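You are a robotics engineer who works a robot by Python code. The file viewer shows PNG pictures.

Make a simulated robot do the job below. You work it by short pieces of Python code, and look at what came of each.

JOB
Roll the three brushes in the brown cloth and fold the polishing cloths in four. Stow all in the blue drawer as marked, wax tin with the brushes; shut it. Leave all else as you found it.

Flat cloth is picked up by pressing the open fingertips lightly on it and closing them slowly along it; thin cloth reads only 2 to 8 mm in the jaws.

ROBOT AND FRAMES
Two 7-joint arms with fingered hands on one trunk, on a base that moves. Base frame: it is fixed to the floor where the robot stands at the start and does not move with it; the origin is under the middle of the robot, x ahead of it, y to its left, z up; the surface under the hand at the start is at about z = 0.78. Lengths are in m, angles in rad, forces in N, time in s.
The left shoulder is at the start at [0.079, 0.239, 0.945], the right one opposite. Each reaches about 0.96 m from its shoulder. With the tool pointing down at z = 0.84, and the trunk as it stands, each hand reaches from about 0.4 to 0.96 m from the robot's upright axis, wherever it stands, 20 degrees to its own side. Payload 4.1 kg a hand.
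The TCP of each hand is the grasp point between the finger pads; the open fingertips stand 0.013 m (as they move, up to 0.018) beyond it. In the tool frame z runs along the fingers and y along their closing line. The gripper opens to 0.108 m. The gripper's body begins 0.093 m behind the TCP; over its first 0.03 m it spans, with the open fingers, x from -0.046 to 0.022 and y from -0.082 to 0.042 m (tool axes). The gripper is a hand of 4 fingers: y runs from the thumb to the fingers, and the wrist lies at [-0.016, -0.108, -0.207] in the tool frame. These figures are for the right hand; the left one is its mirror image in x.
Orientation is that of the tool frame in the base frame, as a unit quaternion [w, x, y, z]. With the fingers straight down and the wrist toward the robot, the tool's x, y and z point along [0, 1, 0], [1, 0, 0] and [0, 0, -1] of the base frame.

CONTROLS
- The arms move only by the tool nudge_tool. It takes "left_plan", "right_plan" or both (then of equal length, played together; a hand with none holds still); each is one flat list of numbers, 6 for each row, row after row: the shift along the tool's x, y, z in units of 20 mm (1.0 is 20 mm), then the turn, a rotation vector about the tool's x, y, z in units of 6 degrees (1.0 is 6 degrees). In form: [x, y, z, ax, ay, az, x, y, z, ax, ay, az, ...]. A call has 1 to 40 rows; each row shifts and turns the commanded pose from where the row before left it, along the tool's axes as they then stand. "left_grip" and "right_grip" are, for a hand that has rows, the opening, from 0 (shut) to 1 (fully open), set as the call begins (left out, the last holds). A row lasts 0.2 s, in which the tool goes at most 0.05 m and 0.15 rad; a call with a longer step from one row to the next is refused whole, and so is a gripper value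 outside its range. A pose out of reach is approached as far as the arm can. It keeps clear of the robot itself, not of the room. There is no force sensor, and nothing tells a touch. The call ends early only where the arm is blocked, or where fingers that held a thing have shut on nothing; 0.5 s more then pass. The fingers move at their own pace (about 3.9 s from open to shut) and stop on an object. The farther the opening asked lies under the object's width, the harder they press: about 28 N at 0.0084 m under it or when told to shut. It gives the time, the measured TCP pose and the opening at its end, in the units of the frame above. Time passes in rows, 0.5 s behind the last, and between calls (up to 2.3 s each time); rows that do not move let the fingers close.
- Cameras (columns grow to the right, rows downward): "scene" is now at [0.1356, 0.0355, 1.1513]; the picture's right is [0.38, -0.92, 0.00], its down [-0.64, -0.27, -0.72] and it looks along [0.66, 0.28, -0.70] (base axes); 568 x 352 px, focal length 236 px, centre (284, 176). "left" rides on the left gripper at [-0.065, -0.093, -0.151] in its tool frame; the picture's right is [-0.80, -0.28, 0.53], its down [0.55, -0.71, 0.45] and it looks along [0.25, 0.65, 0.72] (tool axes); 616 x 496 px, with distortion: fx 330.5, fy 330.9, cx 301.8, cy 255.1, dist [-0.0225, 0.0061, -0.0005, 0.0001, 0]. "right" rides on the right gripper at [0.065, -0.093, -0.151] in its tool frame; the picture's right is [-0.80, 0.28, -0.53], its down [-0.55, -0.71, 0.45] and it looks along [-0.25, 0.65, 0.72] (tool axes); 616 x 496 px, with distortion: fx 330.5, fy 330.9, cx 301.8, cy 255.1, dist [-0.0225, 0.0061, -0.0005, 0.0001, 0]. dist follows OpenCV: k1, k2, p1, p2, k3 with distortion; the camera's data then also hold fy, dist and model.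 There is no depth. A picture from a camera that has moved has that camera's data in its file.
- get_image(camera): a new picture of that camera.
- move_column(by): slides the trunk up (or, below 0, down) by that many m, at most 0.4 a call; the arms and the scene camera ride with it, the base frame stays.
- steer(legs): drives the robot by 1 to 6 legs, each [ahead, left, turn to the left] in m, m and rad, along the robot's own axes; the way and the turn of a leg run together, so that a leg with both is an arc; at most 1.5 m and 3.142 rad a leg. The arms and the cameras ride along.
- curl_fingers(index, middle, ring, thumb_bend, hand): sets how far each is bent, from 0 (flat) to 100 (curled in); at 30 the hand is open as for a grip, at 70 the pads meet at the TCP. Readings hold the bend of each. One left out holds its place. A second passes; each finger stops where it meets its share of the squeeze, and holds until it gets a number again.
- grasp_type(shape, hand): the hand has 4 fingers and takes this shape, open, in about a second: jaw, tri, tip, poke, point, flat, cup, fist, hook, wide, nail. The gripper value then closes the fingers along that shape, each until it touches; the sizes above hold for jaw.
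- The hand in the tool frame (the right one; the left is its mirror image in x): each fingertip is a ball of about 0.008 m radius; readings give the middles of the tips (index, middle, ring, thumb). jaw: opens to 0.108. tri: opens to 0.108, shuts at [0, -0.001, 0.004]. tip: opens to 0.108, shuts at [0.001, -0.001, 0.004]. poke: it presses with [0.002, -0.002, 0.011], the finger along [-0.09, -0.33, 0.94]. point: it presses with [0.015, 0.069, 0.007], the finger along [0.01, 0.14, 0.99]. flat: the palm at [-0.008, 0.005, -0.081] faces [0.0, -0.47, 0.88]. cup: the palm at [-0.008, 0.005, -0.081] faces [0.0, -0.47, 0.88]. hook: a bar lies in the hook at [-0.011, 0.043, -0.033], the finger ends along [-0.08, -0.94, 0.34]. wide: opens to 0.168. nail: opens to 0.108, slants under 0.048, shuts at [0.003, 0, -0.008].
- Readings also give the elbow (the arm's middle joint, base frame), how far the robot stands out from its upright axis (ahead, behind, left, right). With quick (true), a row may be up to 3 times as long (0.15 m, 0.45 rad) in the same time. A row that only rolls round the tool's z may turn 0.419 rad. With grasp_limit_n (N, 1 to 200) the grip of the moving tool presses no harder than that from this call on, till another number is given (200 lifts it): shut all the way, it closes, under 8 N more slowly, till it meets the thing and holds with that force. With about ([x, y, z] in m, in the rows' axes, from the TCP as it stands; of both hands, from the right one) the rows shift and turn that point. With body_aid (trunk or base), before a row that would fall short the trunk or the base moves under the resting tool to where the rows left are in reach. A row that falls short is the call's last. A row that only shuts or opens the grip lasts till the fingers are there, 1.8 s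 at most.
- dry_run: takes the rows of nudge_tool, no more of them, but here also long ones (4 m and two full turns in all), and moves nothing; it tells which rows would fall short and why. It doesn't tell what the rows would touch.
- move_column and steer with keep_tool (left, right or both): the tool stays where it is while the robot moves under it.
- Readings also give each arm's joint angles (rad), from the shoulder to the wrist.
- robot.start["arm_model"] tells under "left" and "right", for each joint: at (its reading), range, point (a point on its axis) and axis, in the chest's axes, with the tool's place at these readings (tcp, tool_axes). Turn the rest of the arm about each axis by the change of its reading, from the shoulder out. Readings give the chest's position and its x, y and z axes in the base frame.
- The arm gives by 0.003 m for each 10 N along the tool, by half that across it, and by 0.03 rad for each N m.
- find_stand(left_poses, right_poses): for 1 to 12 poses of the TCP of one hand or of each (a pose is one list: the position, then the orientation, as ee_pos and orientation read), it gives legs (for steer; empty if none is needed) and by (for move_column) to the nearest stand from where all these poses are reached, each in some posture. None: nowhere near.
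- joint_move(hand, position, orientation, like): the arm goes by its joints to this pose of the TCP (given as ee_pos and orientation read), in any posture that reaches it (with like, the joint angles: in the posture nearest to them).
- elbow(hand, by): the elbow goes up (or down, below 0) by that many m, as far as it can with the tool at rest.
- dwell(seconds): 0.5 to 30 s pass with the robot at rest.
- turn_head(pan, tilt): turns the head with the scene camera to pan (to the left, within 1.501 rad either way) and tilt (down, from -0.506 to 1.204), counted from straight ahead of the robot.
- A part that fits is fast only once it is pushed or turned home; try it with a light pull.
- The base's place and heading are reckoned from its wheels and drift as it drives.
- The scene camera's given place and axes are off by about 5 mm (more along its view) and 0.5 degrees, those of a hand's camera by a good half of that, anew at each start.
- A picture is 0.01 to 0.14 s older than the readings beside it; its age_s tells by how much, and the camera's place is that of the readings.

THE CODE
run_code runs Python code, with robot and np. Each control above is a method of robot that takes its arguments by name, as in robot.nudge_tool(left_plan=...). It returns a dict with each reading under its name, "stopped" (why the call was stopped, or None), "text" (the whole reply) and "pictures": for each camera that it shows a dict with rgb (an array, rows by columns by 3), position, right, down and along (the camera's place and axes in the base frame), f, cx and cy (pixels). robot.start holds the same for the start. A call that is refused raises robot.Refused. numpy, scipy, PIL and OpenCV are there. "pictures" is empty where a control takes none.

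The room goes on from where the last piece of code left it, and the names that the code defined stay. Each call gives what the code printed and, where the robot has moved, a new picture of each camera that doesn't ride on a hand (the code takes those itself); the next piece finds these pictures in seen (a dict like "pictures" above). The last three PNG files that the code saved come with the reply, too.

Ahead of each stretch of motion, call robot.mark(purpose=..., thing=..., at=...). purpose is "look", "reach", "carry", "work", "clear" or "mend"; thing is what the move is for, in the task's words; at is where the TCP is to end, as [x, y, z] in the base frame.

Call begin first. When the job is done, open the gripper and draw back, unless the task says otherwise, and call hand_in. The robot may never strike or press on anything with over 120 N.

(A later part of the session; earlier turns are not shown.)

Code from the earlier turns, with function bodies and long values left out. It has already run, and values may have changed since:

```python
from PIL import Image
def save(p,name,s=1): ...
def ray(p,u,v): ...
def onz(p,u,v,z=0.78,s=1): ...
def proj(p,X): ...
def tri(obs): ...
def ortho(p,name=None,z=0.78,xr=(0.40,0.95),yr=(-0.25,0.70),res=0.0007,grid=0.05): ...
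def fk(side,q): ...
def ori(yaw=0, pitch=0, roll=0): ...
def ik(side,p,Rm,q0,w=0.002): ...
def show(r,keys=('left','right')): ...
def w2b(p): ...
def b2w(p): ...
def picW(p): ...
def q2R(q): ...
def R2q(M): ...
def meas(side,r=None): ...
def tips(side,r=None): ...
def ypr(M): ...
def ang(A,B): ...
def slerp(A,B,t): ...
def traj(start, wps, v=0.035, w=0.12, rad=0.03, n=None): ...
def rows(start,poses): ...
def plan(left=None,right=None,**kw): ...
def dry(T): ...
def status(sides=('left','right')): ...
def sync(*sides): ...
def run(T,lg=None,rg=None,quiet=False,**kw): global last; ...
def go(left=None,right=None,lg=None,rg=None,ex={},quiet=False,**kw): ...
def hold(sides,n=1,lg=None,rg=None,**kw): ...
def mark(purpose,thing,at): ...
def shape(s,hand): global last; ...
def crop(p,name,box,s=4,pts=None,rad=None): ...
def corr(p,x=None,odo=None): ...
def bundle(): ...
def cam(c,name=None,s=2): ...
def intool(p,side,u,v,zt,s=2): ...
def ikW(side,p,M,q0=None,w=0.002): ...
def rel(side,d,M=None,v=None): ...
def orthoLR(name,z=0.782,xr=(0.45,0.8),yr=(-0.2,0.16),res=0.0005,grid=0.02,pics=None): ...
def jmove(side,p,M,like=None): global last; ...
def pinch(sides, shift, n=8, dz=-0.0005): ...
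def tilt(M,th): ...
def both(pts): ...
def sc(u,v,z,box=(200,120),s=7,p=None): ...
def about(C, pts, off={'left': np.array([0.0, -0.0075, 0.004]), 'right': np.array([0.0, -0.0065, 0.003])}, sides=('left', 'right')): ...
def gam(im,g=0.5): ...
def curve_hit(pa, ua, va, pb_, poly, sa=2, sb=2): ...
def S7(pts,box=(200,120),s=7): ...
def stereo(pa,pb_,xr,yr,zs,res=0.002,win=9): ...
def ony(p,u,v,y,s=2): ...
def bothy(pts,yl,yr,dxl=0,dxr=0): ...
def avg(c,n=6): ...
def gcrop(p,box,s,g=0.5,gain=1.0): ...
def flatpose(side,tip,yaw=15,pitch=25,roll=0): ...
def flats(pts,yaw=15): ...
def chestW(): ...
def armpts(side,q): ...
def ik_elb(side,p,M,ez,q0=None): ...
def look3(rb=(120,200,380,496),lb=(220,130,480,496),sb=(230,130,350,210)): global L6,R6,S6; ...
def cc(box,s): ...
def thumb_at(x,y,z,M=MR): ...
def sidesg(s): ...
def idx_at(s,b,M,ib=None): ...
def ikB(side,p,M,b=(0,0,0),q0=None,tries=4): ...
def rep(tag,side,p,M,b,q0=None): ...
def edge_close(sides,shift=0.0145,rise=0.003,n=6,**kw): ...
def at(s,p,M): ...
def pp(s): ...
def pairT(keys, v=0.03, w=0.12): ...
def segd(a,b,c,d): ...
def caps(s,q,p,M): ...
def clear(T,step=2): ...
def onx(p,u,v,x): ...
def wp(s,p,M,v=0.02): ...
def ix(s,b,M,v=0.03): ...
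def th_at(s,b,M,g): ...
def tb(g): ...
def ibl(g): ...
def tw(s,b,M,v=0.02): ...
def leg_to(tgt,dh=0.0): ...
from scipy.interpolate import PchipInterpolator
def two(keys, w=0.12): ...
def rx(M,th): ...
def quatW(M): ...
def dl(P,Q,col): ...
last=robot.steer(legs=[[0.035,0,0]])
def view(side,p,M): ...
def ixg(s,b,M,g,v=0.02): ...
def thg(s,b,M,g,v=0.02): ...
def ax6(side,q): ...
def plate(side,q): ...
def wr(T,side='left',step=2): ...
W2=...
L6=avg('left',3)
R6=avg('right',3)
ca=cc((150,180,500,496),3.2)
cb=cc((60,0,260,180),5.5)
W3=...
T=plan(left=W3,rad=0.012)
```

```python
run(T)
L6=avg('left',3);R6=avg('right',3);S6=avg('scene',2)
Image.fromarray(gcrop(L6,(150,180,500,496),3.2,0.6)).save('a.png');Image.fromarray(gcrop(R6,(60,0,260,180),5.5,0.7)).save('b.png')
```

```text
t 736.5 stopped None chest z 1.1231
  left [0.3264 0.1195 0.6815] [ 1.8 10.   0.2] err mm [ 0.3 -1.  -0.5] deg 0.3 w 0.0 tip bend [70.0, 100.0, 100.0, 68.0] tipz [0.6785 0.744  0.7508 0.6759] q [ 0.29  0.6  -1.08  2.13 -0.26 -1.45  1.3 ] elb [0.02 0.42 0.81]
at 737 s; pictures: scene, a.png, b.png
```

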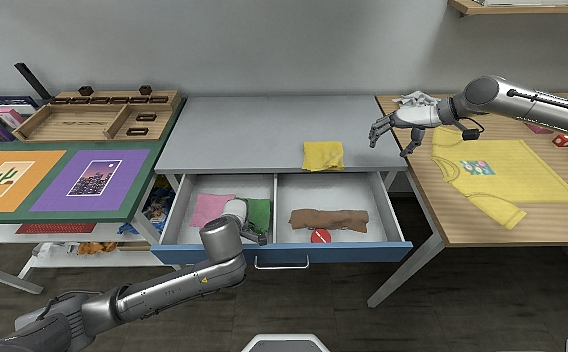

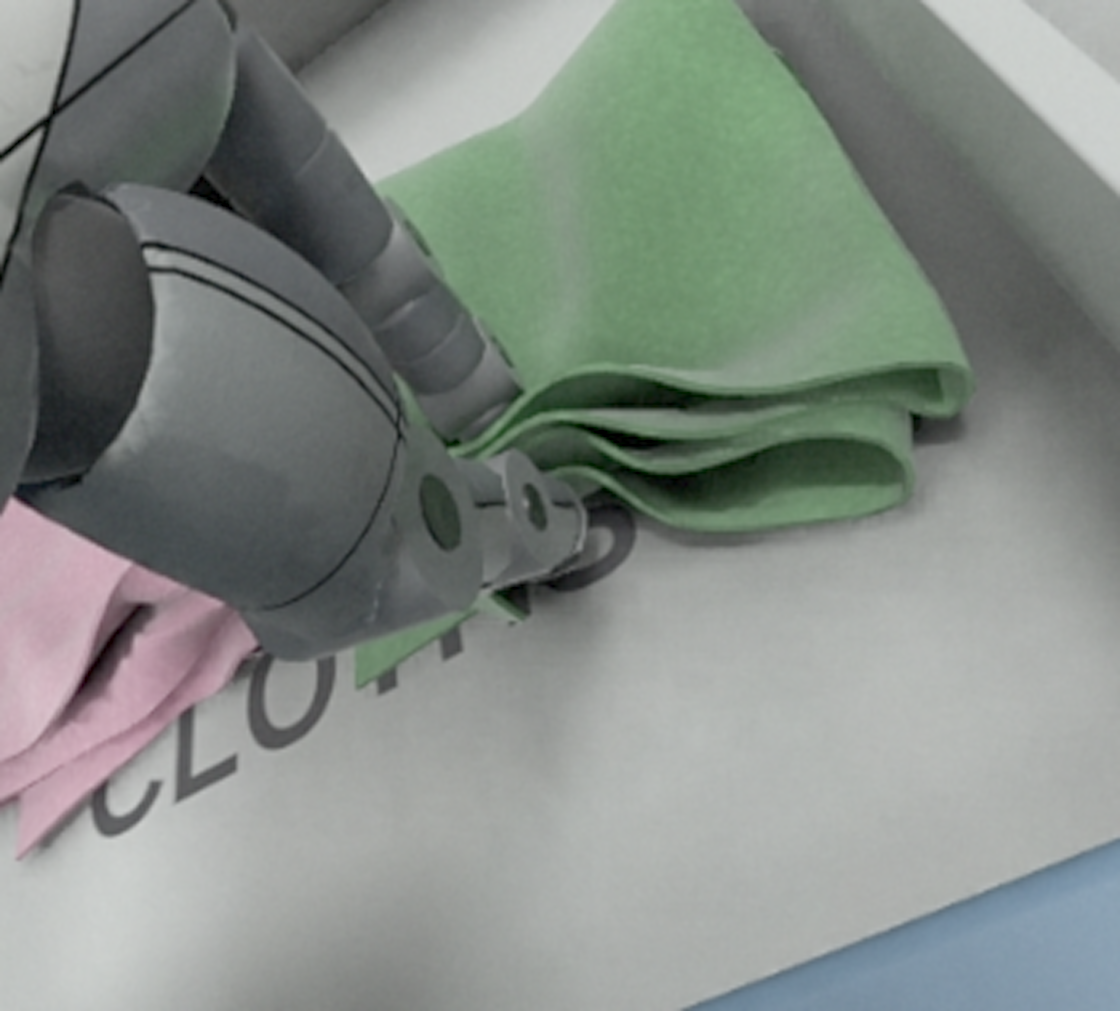

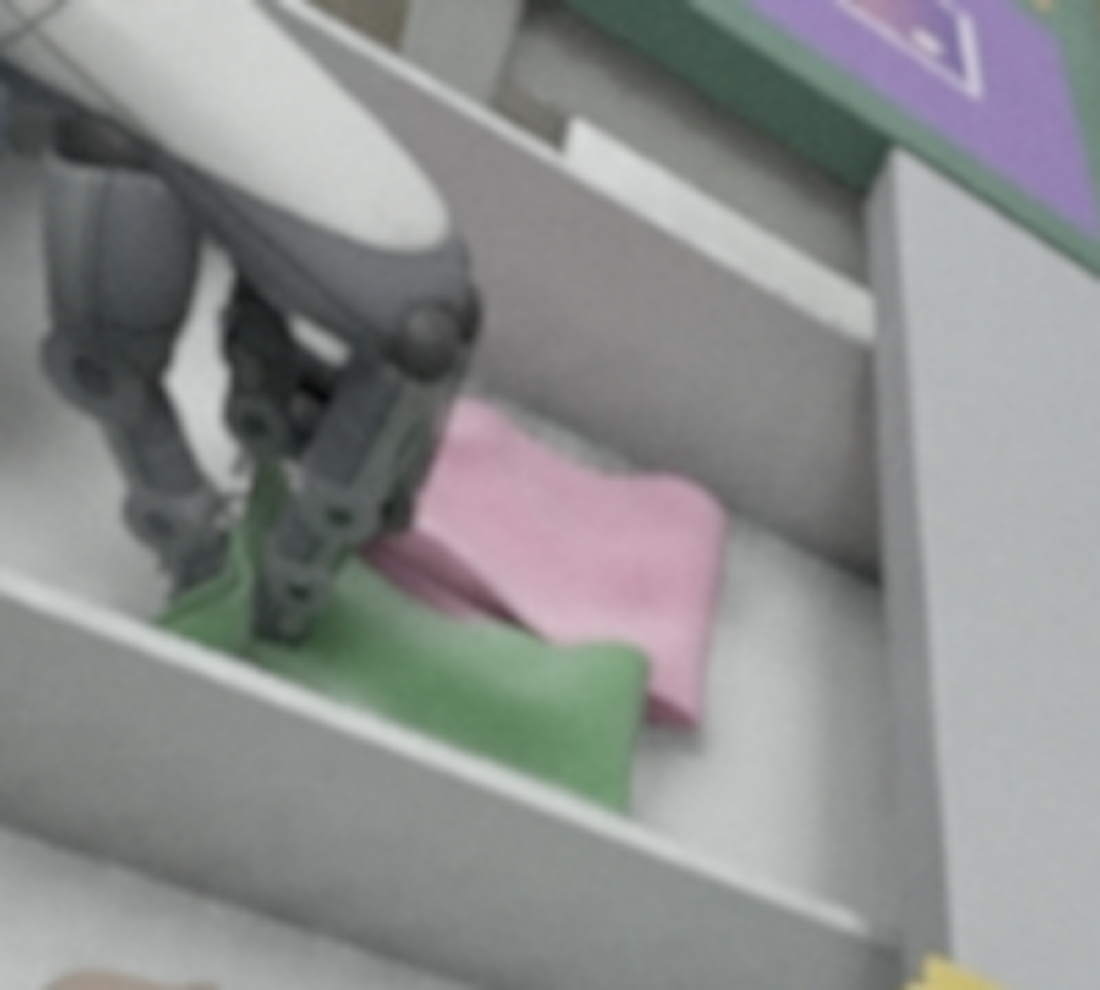

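```python
mark('clear','green polishing cloth',(0.32,0.11,0.80))
g=0.36
T=plan(left=[ixg('left',(0.316,0.118,0.6765),ori(2,-5),g,0.004)],n=8);run(T,lg=g,quiet=True);print(tips('left')[[0,3]].round(4))
L6=avg('left',2);R6=avg('right',2);a=np.hstack([gcrop(L6,(150,180,500,496),2.2,0.6)[:690],gcrop(R6,(40,0,220,150),4.6,0.7)[:690]]);Image.fromarray(a).save('a.png')
```

```text
[[0.3174 0.1161 0.6765]
 [0.2615 0.1169 0.6814]]
at 739 s; pictures: scene, a.png
```

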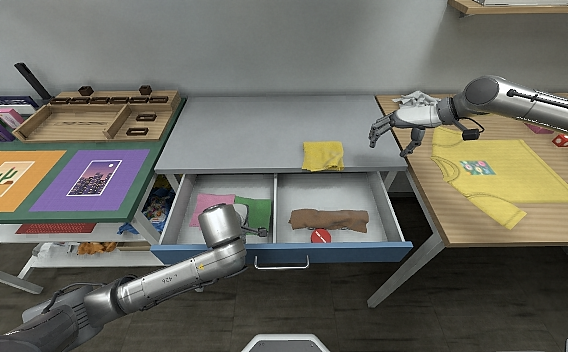

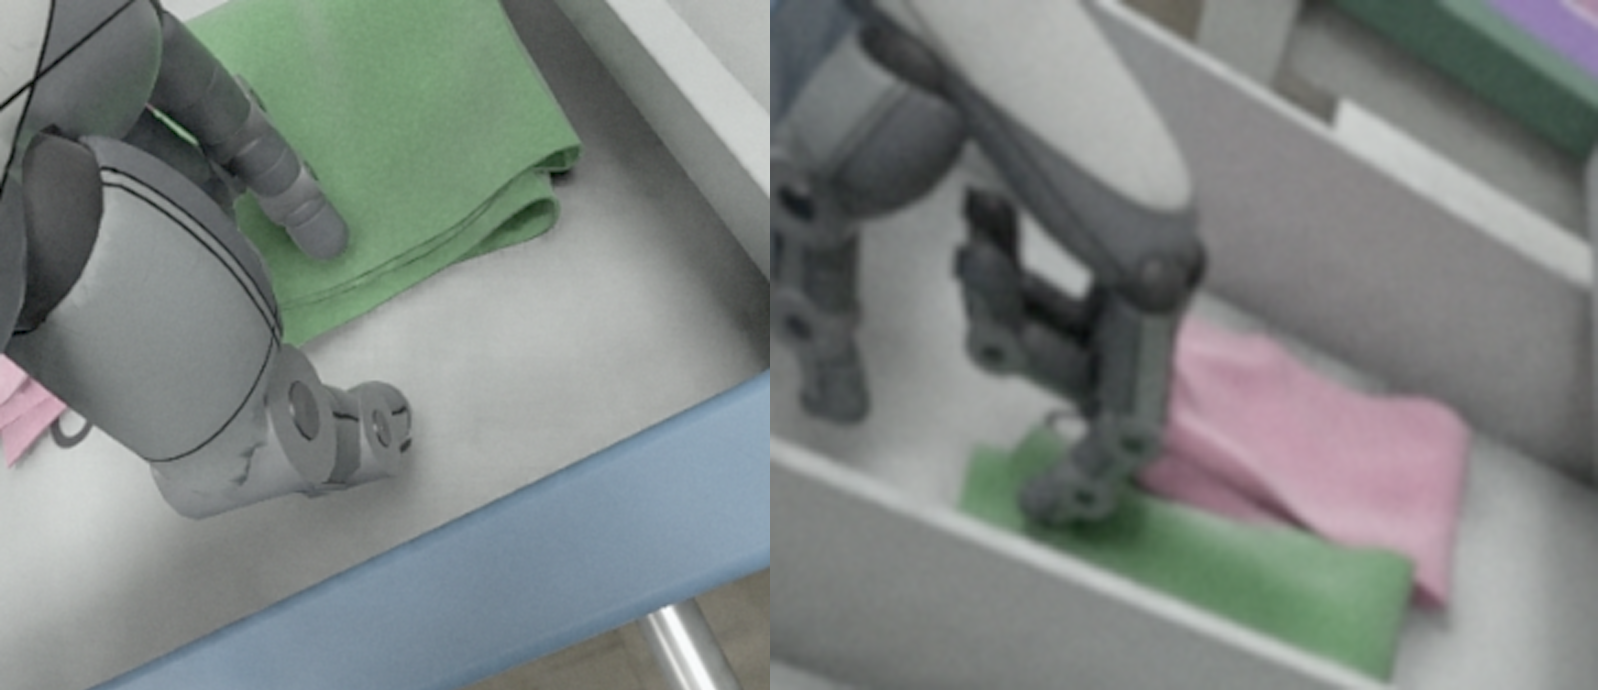

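```python
g=0.70;yy=-0.122
for yaw in (-4,-10):
    MS=ori(yaw,38)
    W=[((0.293,0.116,0.705),ori(1,-2),0.012),((0.315,0.085,0.795),ori(-2,12),0.025),((0.37,-0.04,0.825),ori(yaw,28),0.03),thg('left',(0.392,yy,0.765),ori(yaw,36),g,0.018),thg('left',(0.425,yy,0.7455),MS,g),thg('left',(0.4625,yy,0.7435),MS,g)]
    T=plan(left=W,rad=0.025);wr(T,step=4);dry(T);clear(T,step=6)
```

```text
0 tcp [0.291 0.116 0.695] plate [0.146 0.085 0.827] elb [-0.01  0.36  0.77] err 0.0
4 tcp [0.31  0.092 0.773] plate [0.141 0.047 0.886] elb [-0.04  0.25  0.74] err 0.0
8 tcp [ 0.353 -0.     0.815] plate [ 0.149 -0.017  0.872] elb [0.01 0.23 0.76] err 0.0
12 tcp [ 0.394 -0.077  0.812] plate [ 0.183 -0.063  0.83 ] elb [0.07 0.22 0.78] err 0.0
16 tcp [ 0.44  -0.126  0.788] plate [ 0.235 -0.092  0.784] elb [0.12 0.21 0.81] err 0.0
19 tcp [ 0.497 -0.126  0.774] plate [ 0.3   -0.092  0.767] elb [0.16 0.21 0.84] err 0.0
DRY 20 rows: every row is in reach
left fingertips at the last pose, as now bent (base frame): [[0.619, 0.117, 0.788], [0.56, 0.125, 0.812], [0.552, 0.143, 0.817], [0.574, 0.119, 0.754]]
0 gap 0.337 upper-upper err 0.0 0.0 elb [-0.01  0.36  0.77] [ 0.09 -0.57  1.03]
6 gap 0.310 cam-upper err 0.0 0.0 elb [-0.02  0.24  0.75] [ 0.09 -0.57  1.03]
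12 gap 0.200 fing-fing err 0.0 0.0 elb [0.07 0.22 0.78] [ 0.09 -0.57  1.03]
18 gap 0.131 hand-fing err 0.0 0.0 elb [0.15 0.21 0.83] [ 0.09 -0.57  1.03]
19 gap 0.127 hand-fing err 0.0 0.0 elb [0.16 0.21 0.84] [ 0.09 -0.57  1.03]
0 tcp [0.291 0.117 0.694] plate [0.15  0.076 0.83 ] elb [-0.04  0.32  0.76] err 0.0
4 tcp [0.309 0.094 0.769] plate [0.142 0.048 0.883] elb [-0.04  0.25  0.74] err 0.0
8 tcp [0.348 0.009 0.813] plate [0.146 0.002 0.876] elb [0.01 0.25 0.76] err 0.0
12 tcp [ 0.389 -0.07   0.815] plate [ 0.179 -0.039  0.837] elb [0.07 0.25 0.78] err 0.0
16 tcp [ 0.426 -0.124  0.795] plate [ 0.223 -0.072  0.795] elb [0.12 0.23 0.81] err 0.0
20 tcp [ 0.496 -0.13   0.774] plate [ 0.303 -0.074  0.767] elb [0.16 0.23 0.84] err 0.0
DRY 21 rows: every row is in reach
left fingertips at the last pose, as now bent (base frame): [[0.618, 0.111, 0.788], [0.56, 0.125, 0.811], [0.554, 0.144, 0.817], [0.574, 0.117, 0.754]]
0 gap 0.337 upper-upper err 0.0 0.0 elb [-0.04  0.32  0.76] [ 0.09 -0.57  1.03]
6 gap 0.314 cam-upper err 0.0 0.0 elb [-0.02  0.25  0.75] [ 0.09 -0.57  1.03]
12 gap 0.207 fing-fing err 0.0 0.0 elb [0.07 0.25 0.78] [ 0.09 -0.57  1.03]
18 gap 0.139 hand-fing err 0.0 0.0 elb [0.14 0.23 0.82] [ 0.09 -0.57  1.03]
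20 gap 0.131 hand-fing err 0.0 0.0 elb [0.16 0.23 0.84] [ 0.09 -0.57  1.03]
at 739 s; pictures: scene
```

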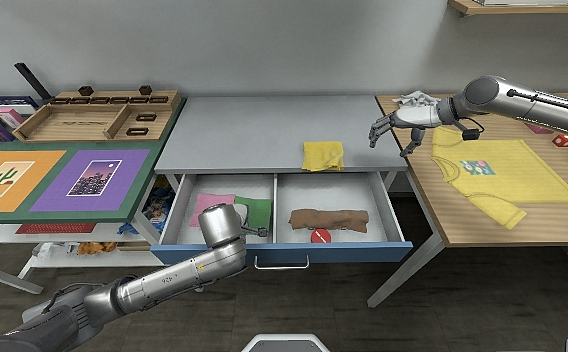

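```python
MS=ori(-4,38)
W=[((0.293,0.116,0.705),ori(1,-2),0.012),((0.315,0.085,0.795),ori(-2,12),0.025),((0.37,-0.04,0.825),ori(-4,28),0.03),thg('left',(0.392,yy,0.765),ori(-4,36),g,0.018)]
T=plan(left=W,rad=0.025)
mark('reach','yellow polishing cloth',T['left'][-1][0]);run(T,lg=g);print(tips('left')[[0,3]].round(4),plate('left',np.array(last['left_joint angles'])).round(3))
L6=avg('left',4);R6=avg('right',4);S6=avg('scene',3)
Image.fromarray(gcrop(L6,(200,200,500,450),4,0.7)).save('a.png');Image.fromarray(gcrop(R6,(160,120,360,310),5.5,0.7)).save('b.png');Image.fromarray(gcrop(R6,(40,0,260,170),5,0.7)).save('c.png')
```

```text
t 742.9 stopped None chest z 1.1226
  left [ 0.4287 -0.1278  0.794 ] [-4.1 35.6  0. ] err mm [ 1.2 -1.3 -0.6] deg 0.4 w 0.0758 tip bend [42.0, 93.0, 95.0, 42.0] tipz [0.8164 0.8337 0.839  0.7656] q [ 0.71  0.14 -1.28  1.66 -0.56 -1.48  1.46] elb [0.16 0.23 0.84]
[[ 0.4673 -0.1304  0.8164]
 [ 0.3942 -0.1207  0.7656]] [ 0.229 -0.095  0.797]
at 743 s; pictures: scene, a.png, b.png, c.png
```

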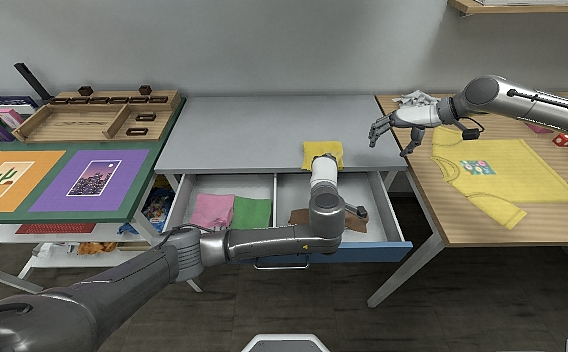

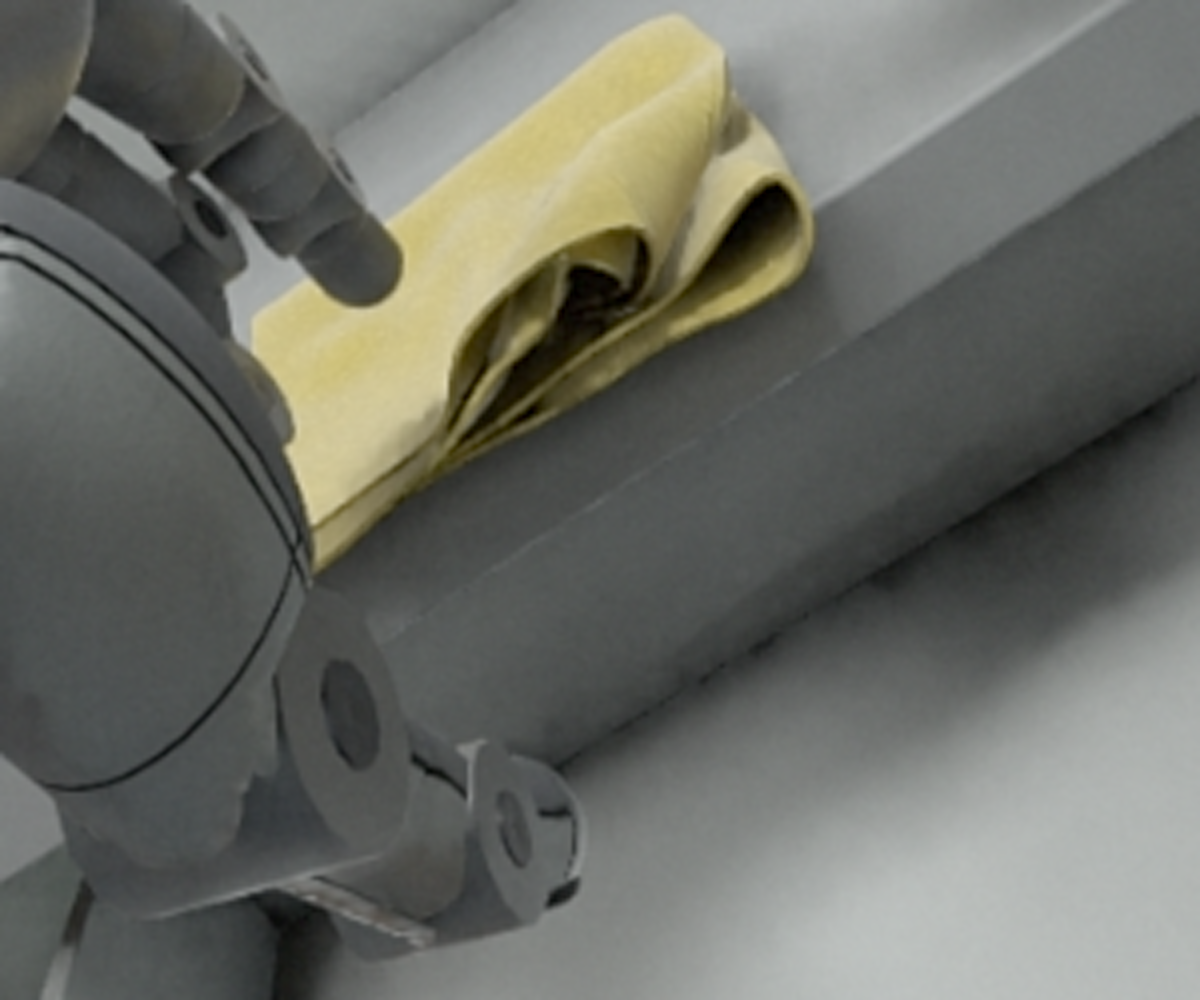

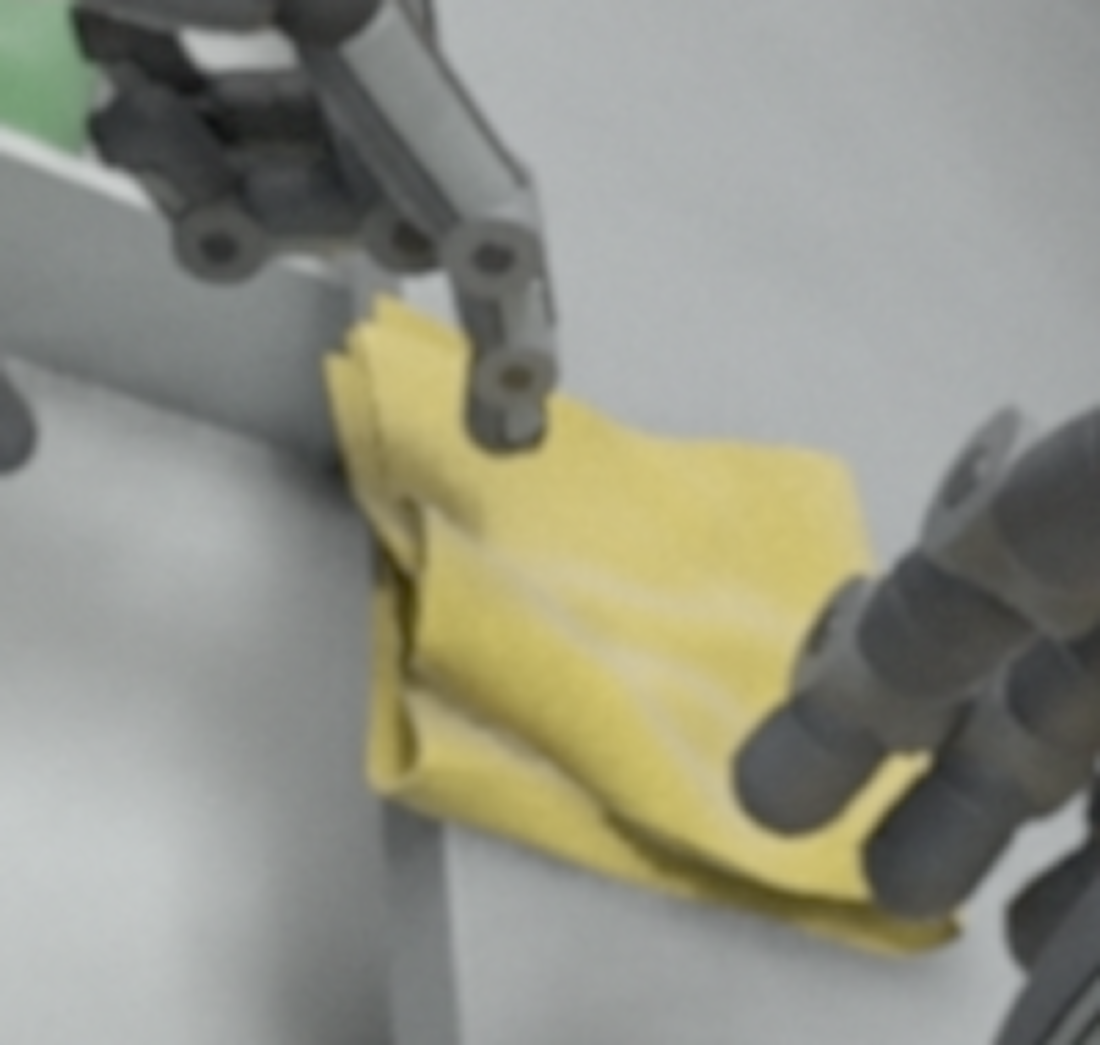

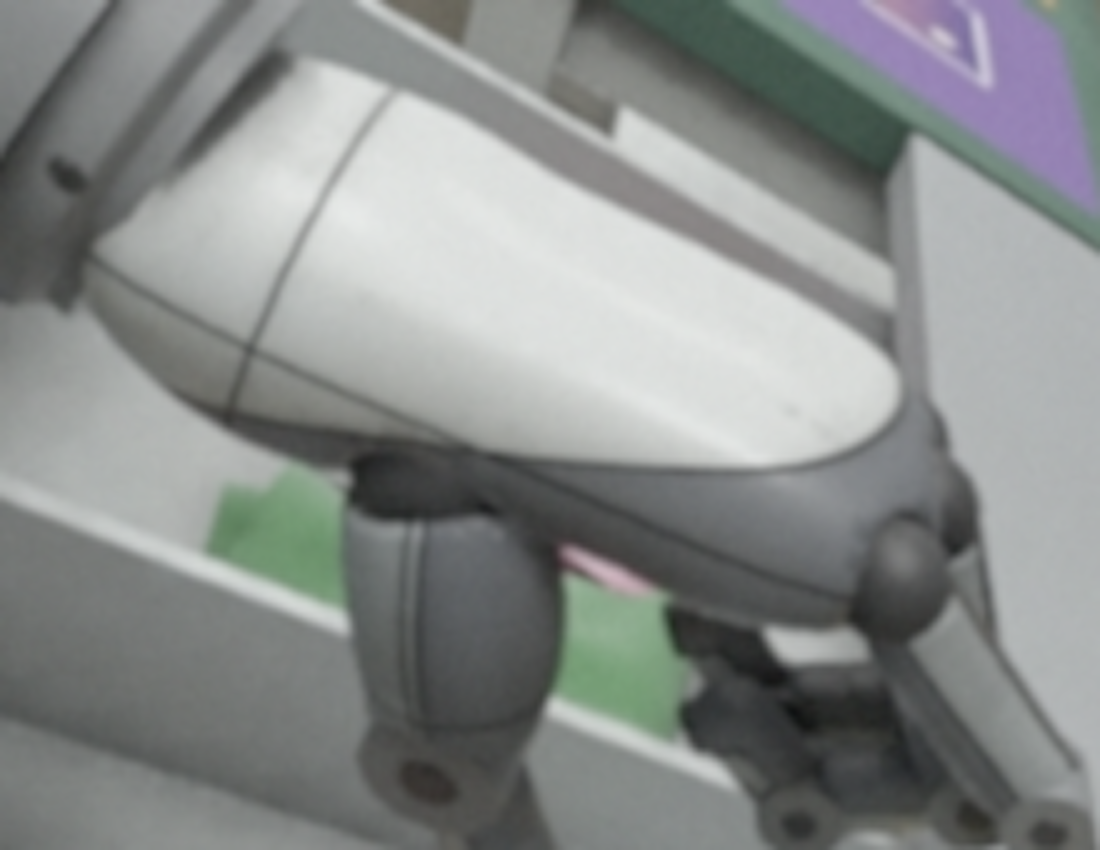

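```python
ca=cc((200,200,500,450),4);cb=cc((160,120,360,310),5.5)
print('low loop',tri([(L6,*ca(810,245),1),(R6,*cb(375,785),1)]),'top loop',tri([(L6,*ca(645,240),1),(R6,*cb(415,668),1)]))
print('top kink',tri([(L6,*ca(447,420),1),(R6,*cb(395,495),1)]))
for nm,poly,pts in [('bottom',[(315,575),(420,490),(560,410),(690,335),(790,285)],[(372,720),(373,650),(375,595)]),('top',[(312,527),(440,432),(452,360),(520,275),(600,230),(645,240)],[(420,600),(418,520),(385,450),(375,390)]),('2nd',[(315,575),(440,460),(500,370),(560,300)],[(355,490),(385,540),(340,420)])]:
    print(nm,[curve_hit(R6,*cb(*p),L6,[ca(*q) for q in poly],1,1) for p in pts])
print('edge',onz(L6,*ca(900,160),0.7805).round(3),onz(R6,*cb(450,920),0.7805).round(3))
```

```text
low loop (array([ 0.459 , -0.1907,  0.7797]), [0.0, 0.0]) top loop (array([ 0.4619, -0.1719,  0.7929]), [0.0018, 0.0018])
top kink (array([ 0.4616, -0.1279,  0.7881]), [0.0001, 0.0001])
bottom [(array([ 0.4605, -0.174 ,  0.7768]), np.float64(0.23)), (array([ 0.4606, -0.1589,  0.7782]), np.float64(0.06)), (array([ 0.4613, -0.1456,  0.7787]), np.float64(0.24))]
top [(array([ 0.4581, -0.1664,  0.8009]), np.float64(0.05)), (array([ 0.4591, -0.1466,  0.8004]), np.float64(0.05)), (array([ 0.4605, -0.1154,  0.7871]), np.float64(0.06)), (array([ 0.4591, -0.099 ,  0.787 ]), np.float64(0.3))]
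2nd [(array([ 0.4527, -0.1318,  0.7893]), np.float64(0.06)), (array([ 0.4559, -0.1471,  0.7939]), np.float64(0.12)), (array([ 0.4529, -0.1077,  0.7839]), np.float64(0.19))]
edge [ 0.465 -0.21   0.78 ] [ 0.471 -0.215  0.78 ]
at 743 s; pictures: none, as the robot has not moved
```

```python
MK=ori(-4,34);yi=-0.123
T=plan(left=[ixg('left',(0.505,yi,0.803),MK,g,0.012),ixg('left',(0.517,yi,0.797),MK,g,0.008),ixg('left',(0.517,yi,0.7903),MK,g,0.004)],rad=0.004);wr(T,step=3)
run(T);print(tips('left')[[0,3]].round(4))
mark('work','yellow polishing cloth',ixg('left',(0.500,yi,0.7903),MK,g)[0])
run(plan(left=[ixg('left',(0.500,yi,0.7903),MK,g,0.005)]));print(tips('left')[[0,3]].round(4),plate('left',np.array(last['left_joint angles'])).round(3))
L6=avg('left',4);R6=avg('right',4)
Image.fromarray(gcrop(L6,(200,200,500,450),4,0.7)).save('a.png');Image.fromarray(gcrop(R6,(160,120,360,310),5.5,0.7)).save('b.png')
```

```text
0 tcp [ 0.438 -0.125  0.791] plate [ 0.233 -0.093  0.792] elb [0.12 0.21 0.81] err 0.0
3 tcp [ 0.468 -0.12   0.78 ] plate [ 0.268 -0.088  0.786] elb [0.15 0.22 0.83] err 0.0
6 tcp [ 0.478 -0.12   0.769] plate [ 0.279 -0.088  0.775] elb [0.15 0.22 0.83] err 0.0
t 744.7 stopped None chest z 1.1224
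  left [ 0.4788 -0.121   0.768 ] [-4.  34.   0.2] err mm [ 1.2 -0.8 -0.5] deg 0.2 w 0.0762 tip bend [41.0, 93.0, 95.0, 42.0] tipz [0.7901 0.8087 0.8142 0.7407] q [ 0.75  0.15 -1.25  1.51 -0.5  -1.34  1.5 ] elb [0.17 0.23 0.85]
[[ 0.5189 -0.1235  0.7901]
 [ 0.4435 -0.1138  0.7407]]
t 745.9 stopped None chest z 1.1224
  left [ 0.4615 -0.1207  0.768 ] [-4.  34.1  0.1] err mm [ 0.9 -0.5 -0.5] deg 0.1 w 0.0752 tip bend [41.0, 93.0, 95.0, 42.0] tipz [0.7902 0.8086 0.8141 0.7406] q [ 0.72  0.15 -1.25  1.56 -0.52 -1.37  1.49] elb [0.16 0.23 0.84]
[[ 0.5016 -0.1232  0.7902]
 [ 0.4262 -0.1136  0.7406]] [ 0.263 -0.09   0.777]
at 746 s; pictures: scene, a.png, b.png
```

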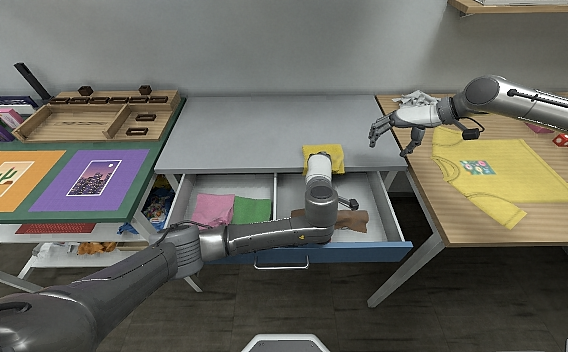

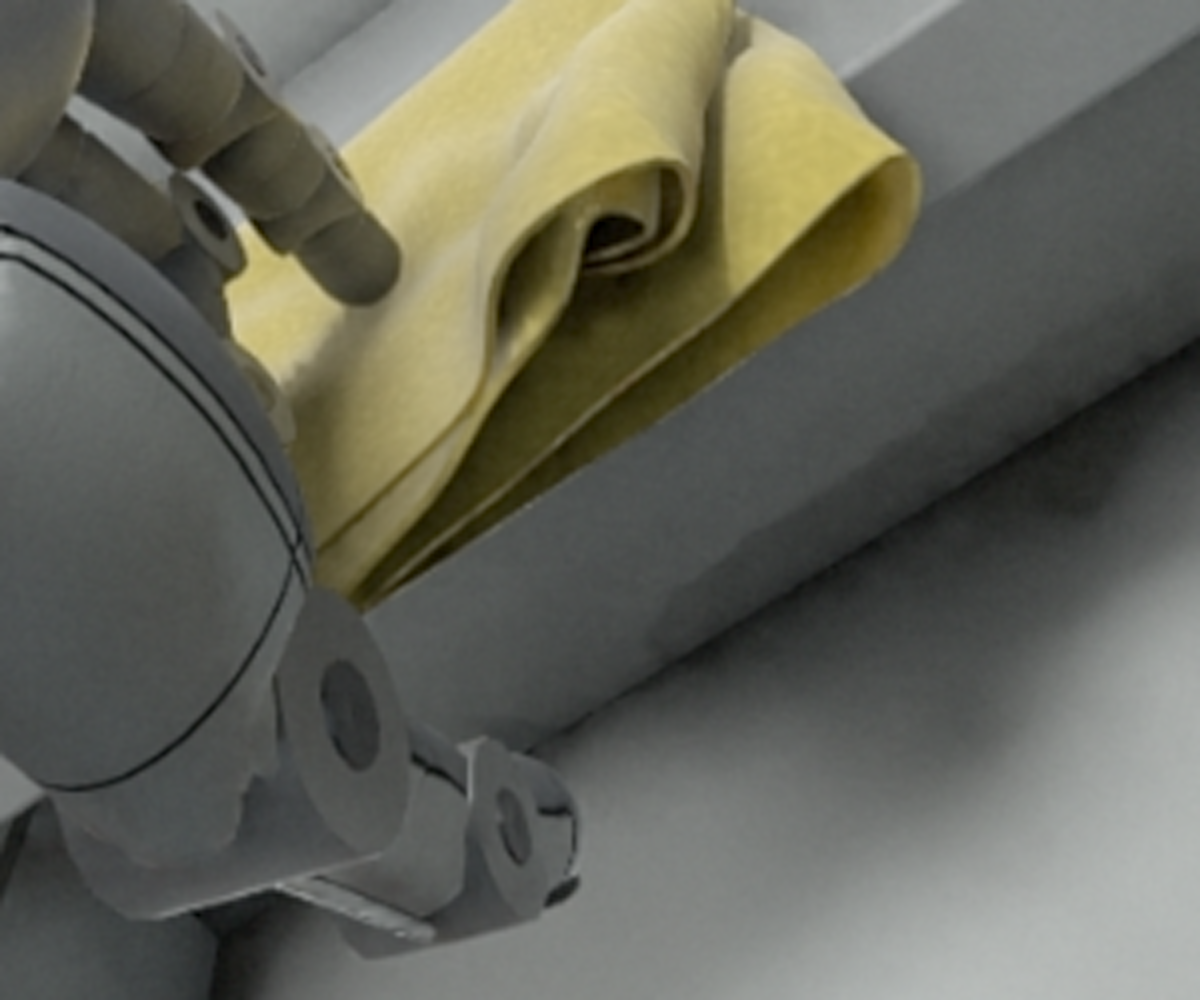

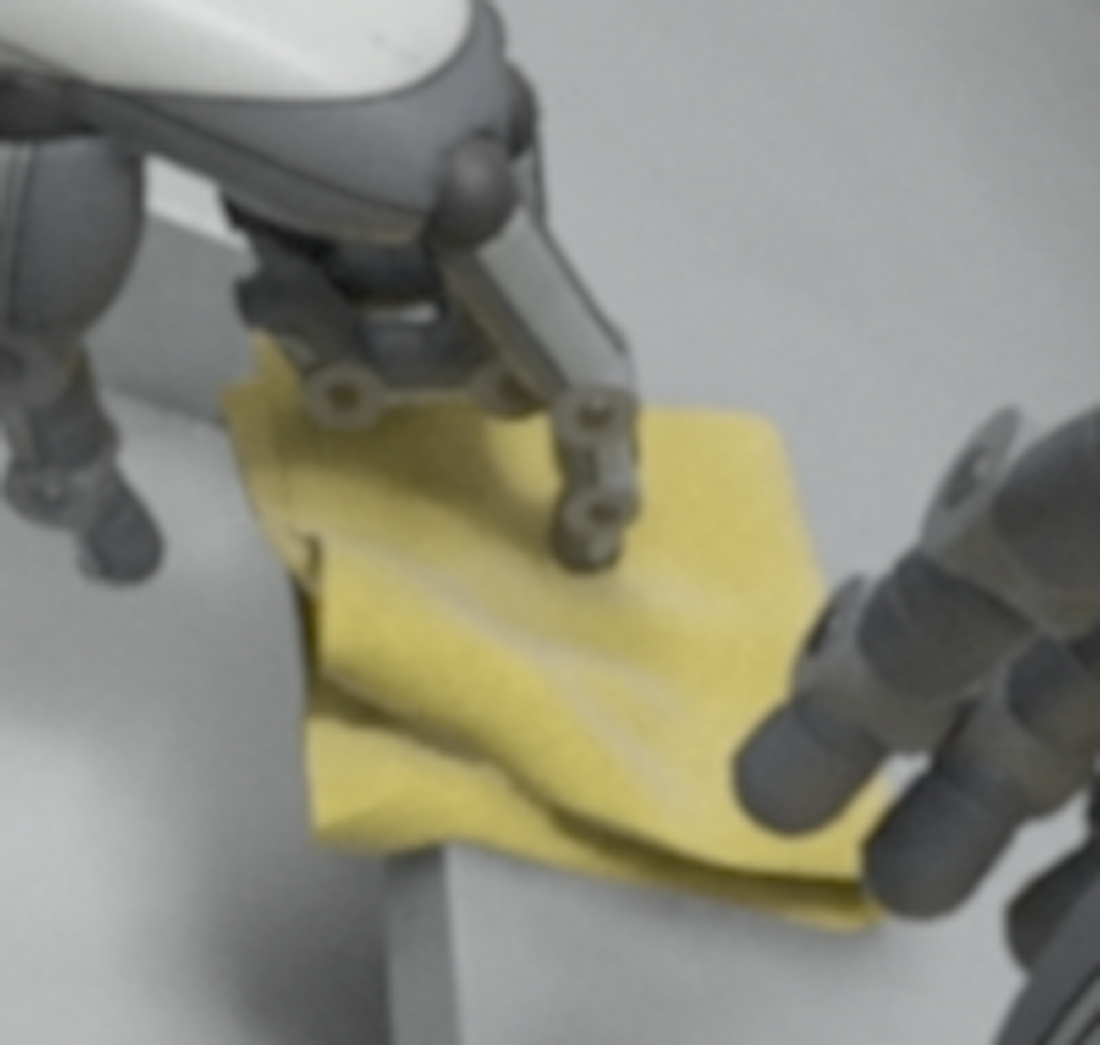

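```python
print('low loop',tri([(L6,*ca(918,200),1),(R6,*cb(318,832),1)]),[curve_hit(R6,*cb(*p),L6,[ca(*q) for q in [(365,610),(530,505),(700,392),(870,285)]],1,1) for p in [(305,700),(292,600)]])
print([onx(L6,*ca(u,v),0.452).round(3) for u,v in [(365,610),(530,505)]])
yg=-0.113
T=plan(left=[ixg('left',(0.501,yi,0.7995),MS,g,0.005),thg('left',(0.4625,yg,0.7435),MS,g,0.009)],rad=0.003);wr(T)
mark('reach','yellow polishing cloth',T['left'][-1][0]);run(T);print(tips('left')[[0,3]].round(4),plate('left',np.array(last['left_joint angles'])).round(3))
L6=avg('left',4);R6=avg('right',4)
Image.fromarray(gcrop(L6,(220,220,460,440),4.5,0.55)).save('a.png');Image.fromarray(gcrop(R6,(160,120,360,310),5.5,0.7)).save('b.png')
```

```text
low loop (array([ 0.4533, -0.1948,  0.7675]), [0.0012, 0.0012]) [(array([ 0.4557, -0.1582,  0.76  ]), np.float64(0.19)), (array([ 0.4528, -0.1355,  0.7612]), np.float64(0.3))]
[array([ 0.452, -0.107,  0.762]), array([ 0.452, -0.134,  0.762])]
0 tcp [ 0.462 -0.12   0.772] plate [ 0.261 -0.086  0.771] elb [0.13 0.22 0.82] err 0.0
2 tcp [ 0.474 -0.119  0.775] plate [ 0.275 -0.083  0.768] elb [0.14 0.22 0.82] err 0.0
4 tcp [ 0.489 -0.118  0.775] plate [ 0.291 -0.083  0.767] elb [0.15 0.22 0.83] err 0.0
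5 tcp [ 0.497 -0.117  0.774] plate [ 0.299 -0.082  0.767] elb [0.16 0.22 0.83] err 0.0
t 748.0 stopped None chest z 1.1227
  left [ 0.4988 -0.1177  0.7733] [-4.1 37.6  0.3] err mm [ 1.9 -0.3 -1.1] deg 0.4 w 0.0742 tip bend [42.0, 93.0, 95.0, 42.0] tipz [0.7966 0.8119 0.817  0.7438] q [ 0.77  0.16 -1.25  1.46 -0.55 -1.29  1.55] elb [0.18 0.23 0.85]
[[ 0.5373 -0.1208  0.7966]
 [ 0.4653 -0.1105  0.7438]] [ 0.301 -0.089  0.77 ]
at 748 s; pictures: scene, a.png, b.png
```

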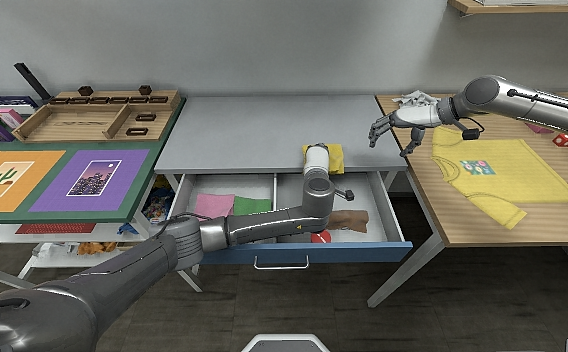

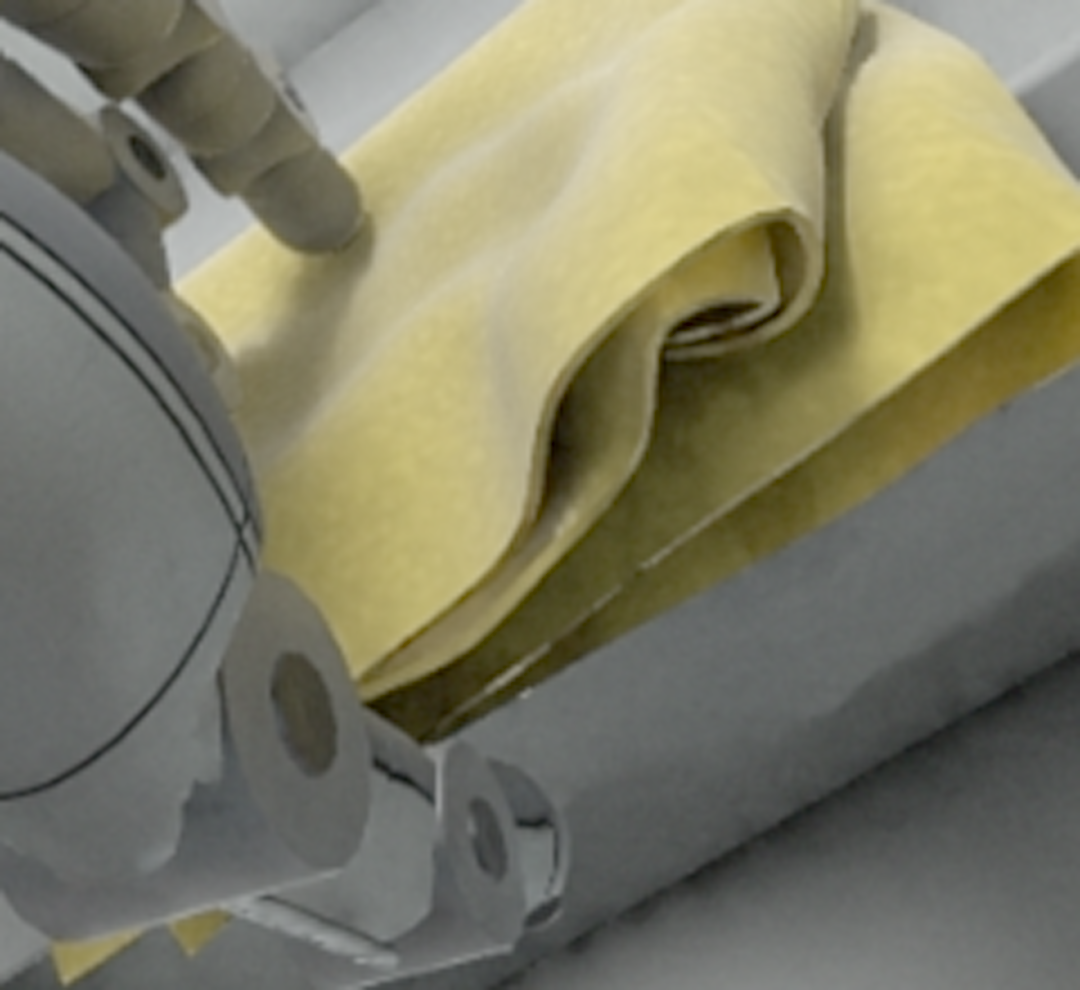

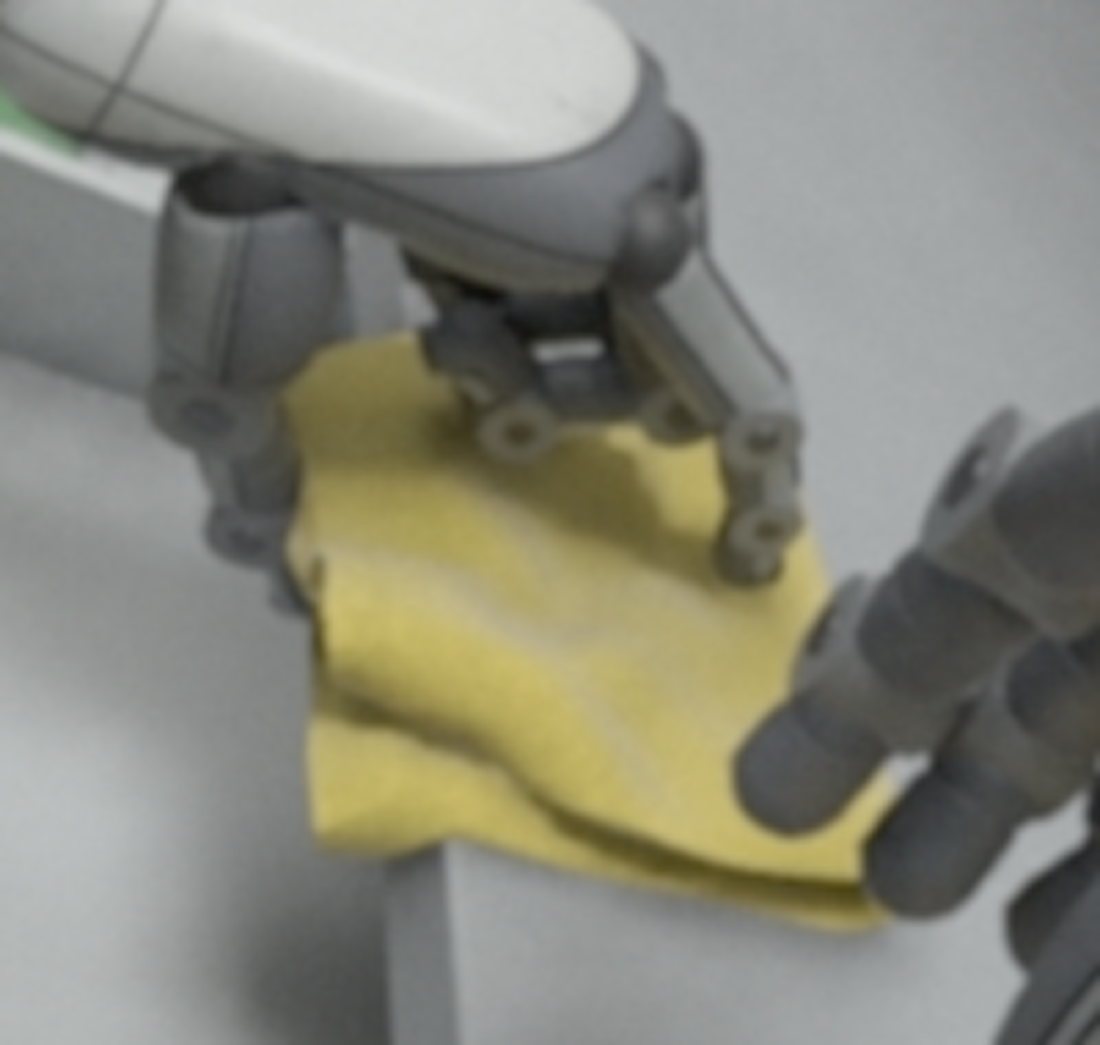

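```python
b0=np.array([0.4625,yg,0.7435])
f=PchipInterpolator([0,2,4,7,13],np.array([b0,[0.4555,yg-0.001,0.7515],[0.4522,yg-0.002,0.7635],[0.4525,yg-0.004,0.776],[0.4545,yg-0.006,0.7855]]))
Tl=[(th_at('left',f(min(i,13)),MS,max(0,0.70-i*0.2/3.9)),MS) for i in range(1,17)]
T={'left':Tl}
mark('reach','yellow polishing cloth',Tl[-1][0]);run(T,lg=0);print(tips('left')[[0,3]].round(4),last['left_fingertips'])
L6=avg('left',6);R6=avg('right',4)
Image.fromarray(gcrop(L6,(240,240,440,400),6,0.55)).save('a.png');Image.fromarray(gcrop(R6,(160,120,360,310),5.5,0.7)).save('b.png')
```

```text
t 751.7 stopped None chest z 1.1227
  left [ 0.4603 -0.122   0.7924] [-4.1 37.6  0.3] err mm [ 1.1 -0.7 -0.7] deg 0.4 w 0.0 tip bend [69.0, 93.0, 95.0, 69.0] tipz [0.7915 0.8317 0.8361 0.7807] q [ 0.74  0.15 -1.26  1.59 -0.56 -1.4   1.49] elb [0.17 0.23 0.84]
[[ 0.4648 -0.126   0.7915]
 [ 0.4523 -0.1214  0.7807]] [[-0.0036, 0.0032, 0.0036], [0.0106, -0.0029, -0.0518], [0.0271, -0.0069, -0.0603], [0.0, -0.0135, 0.0044]]
at 752 s; pictures: scene, a.png, b.png
```

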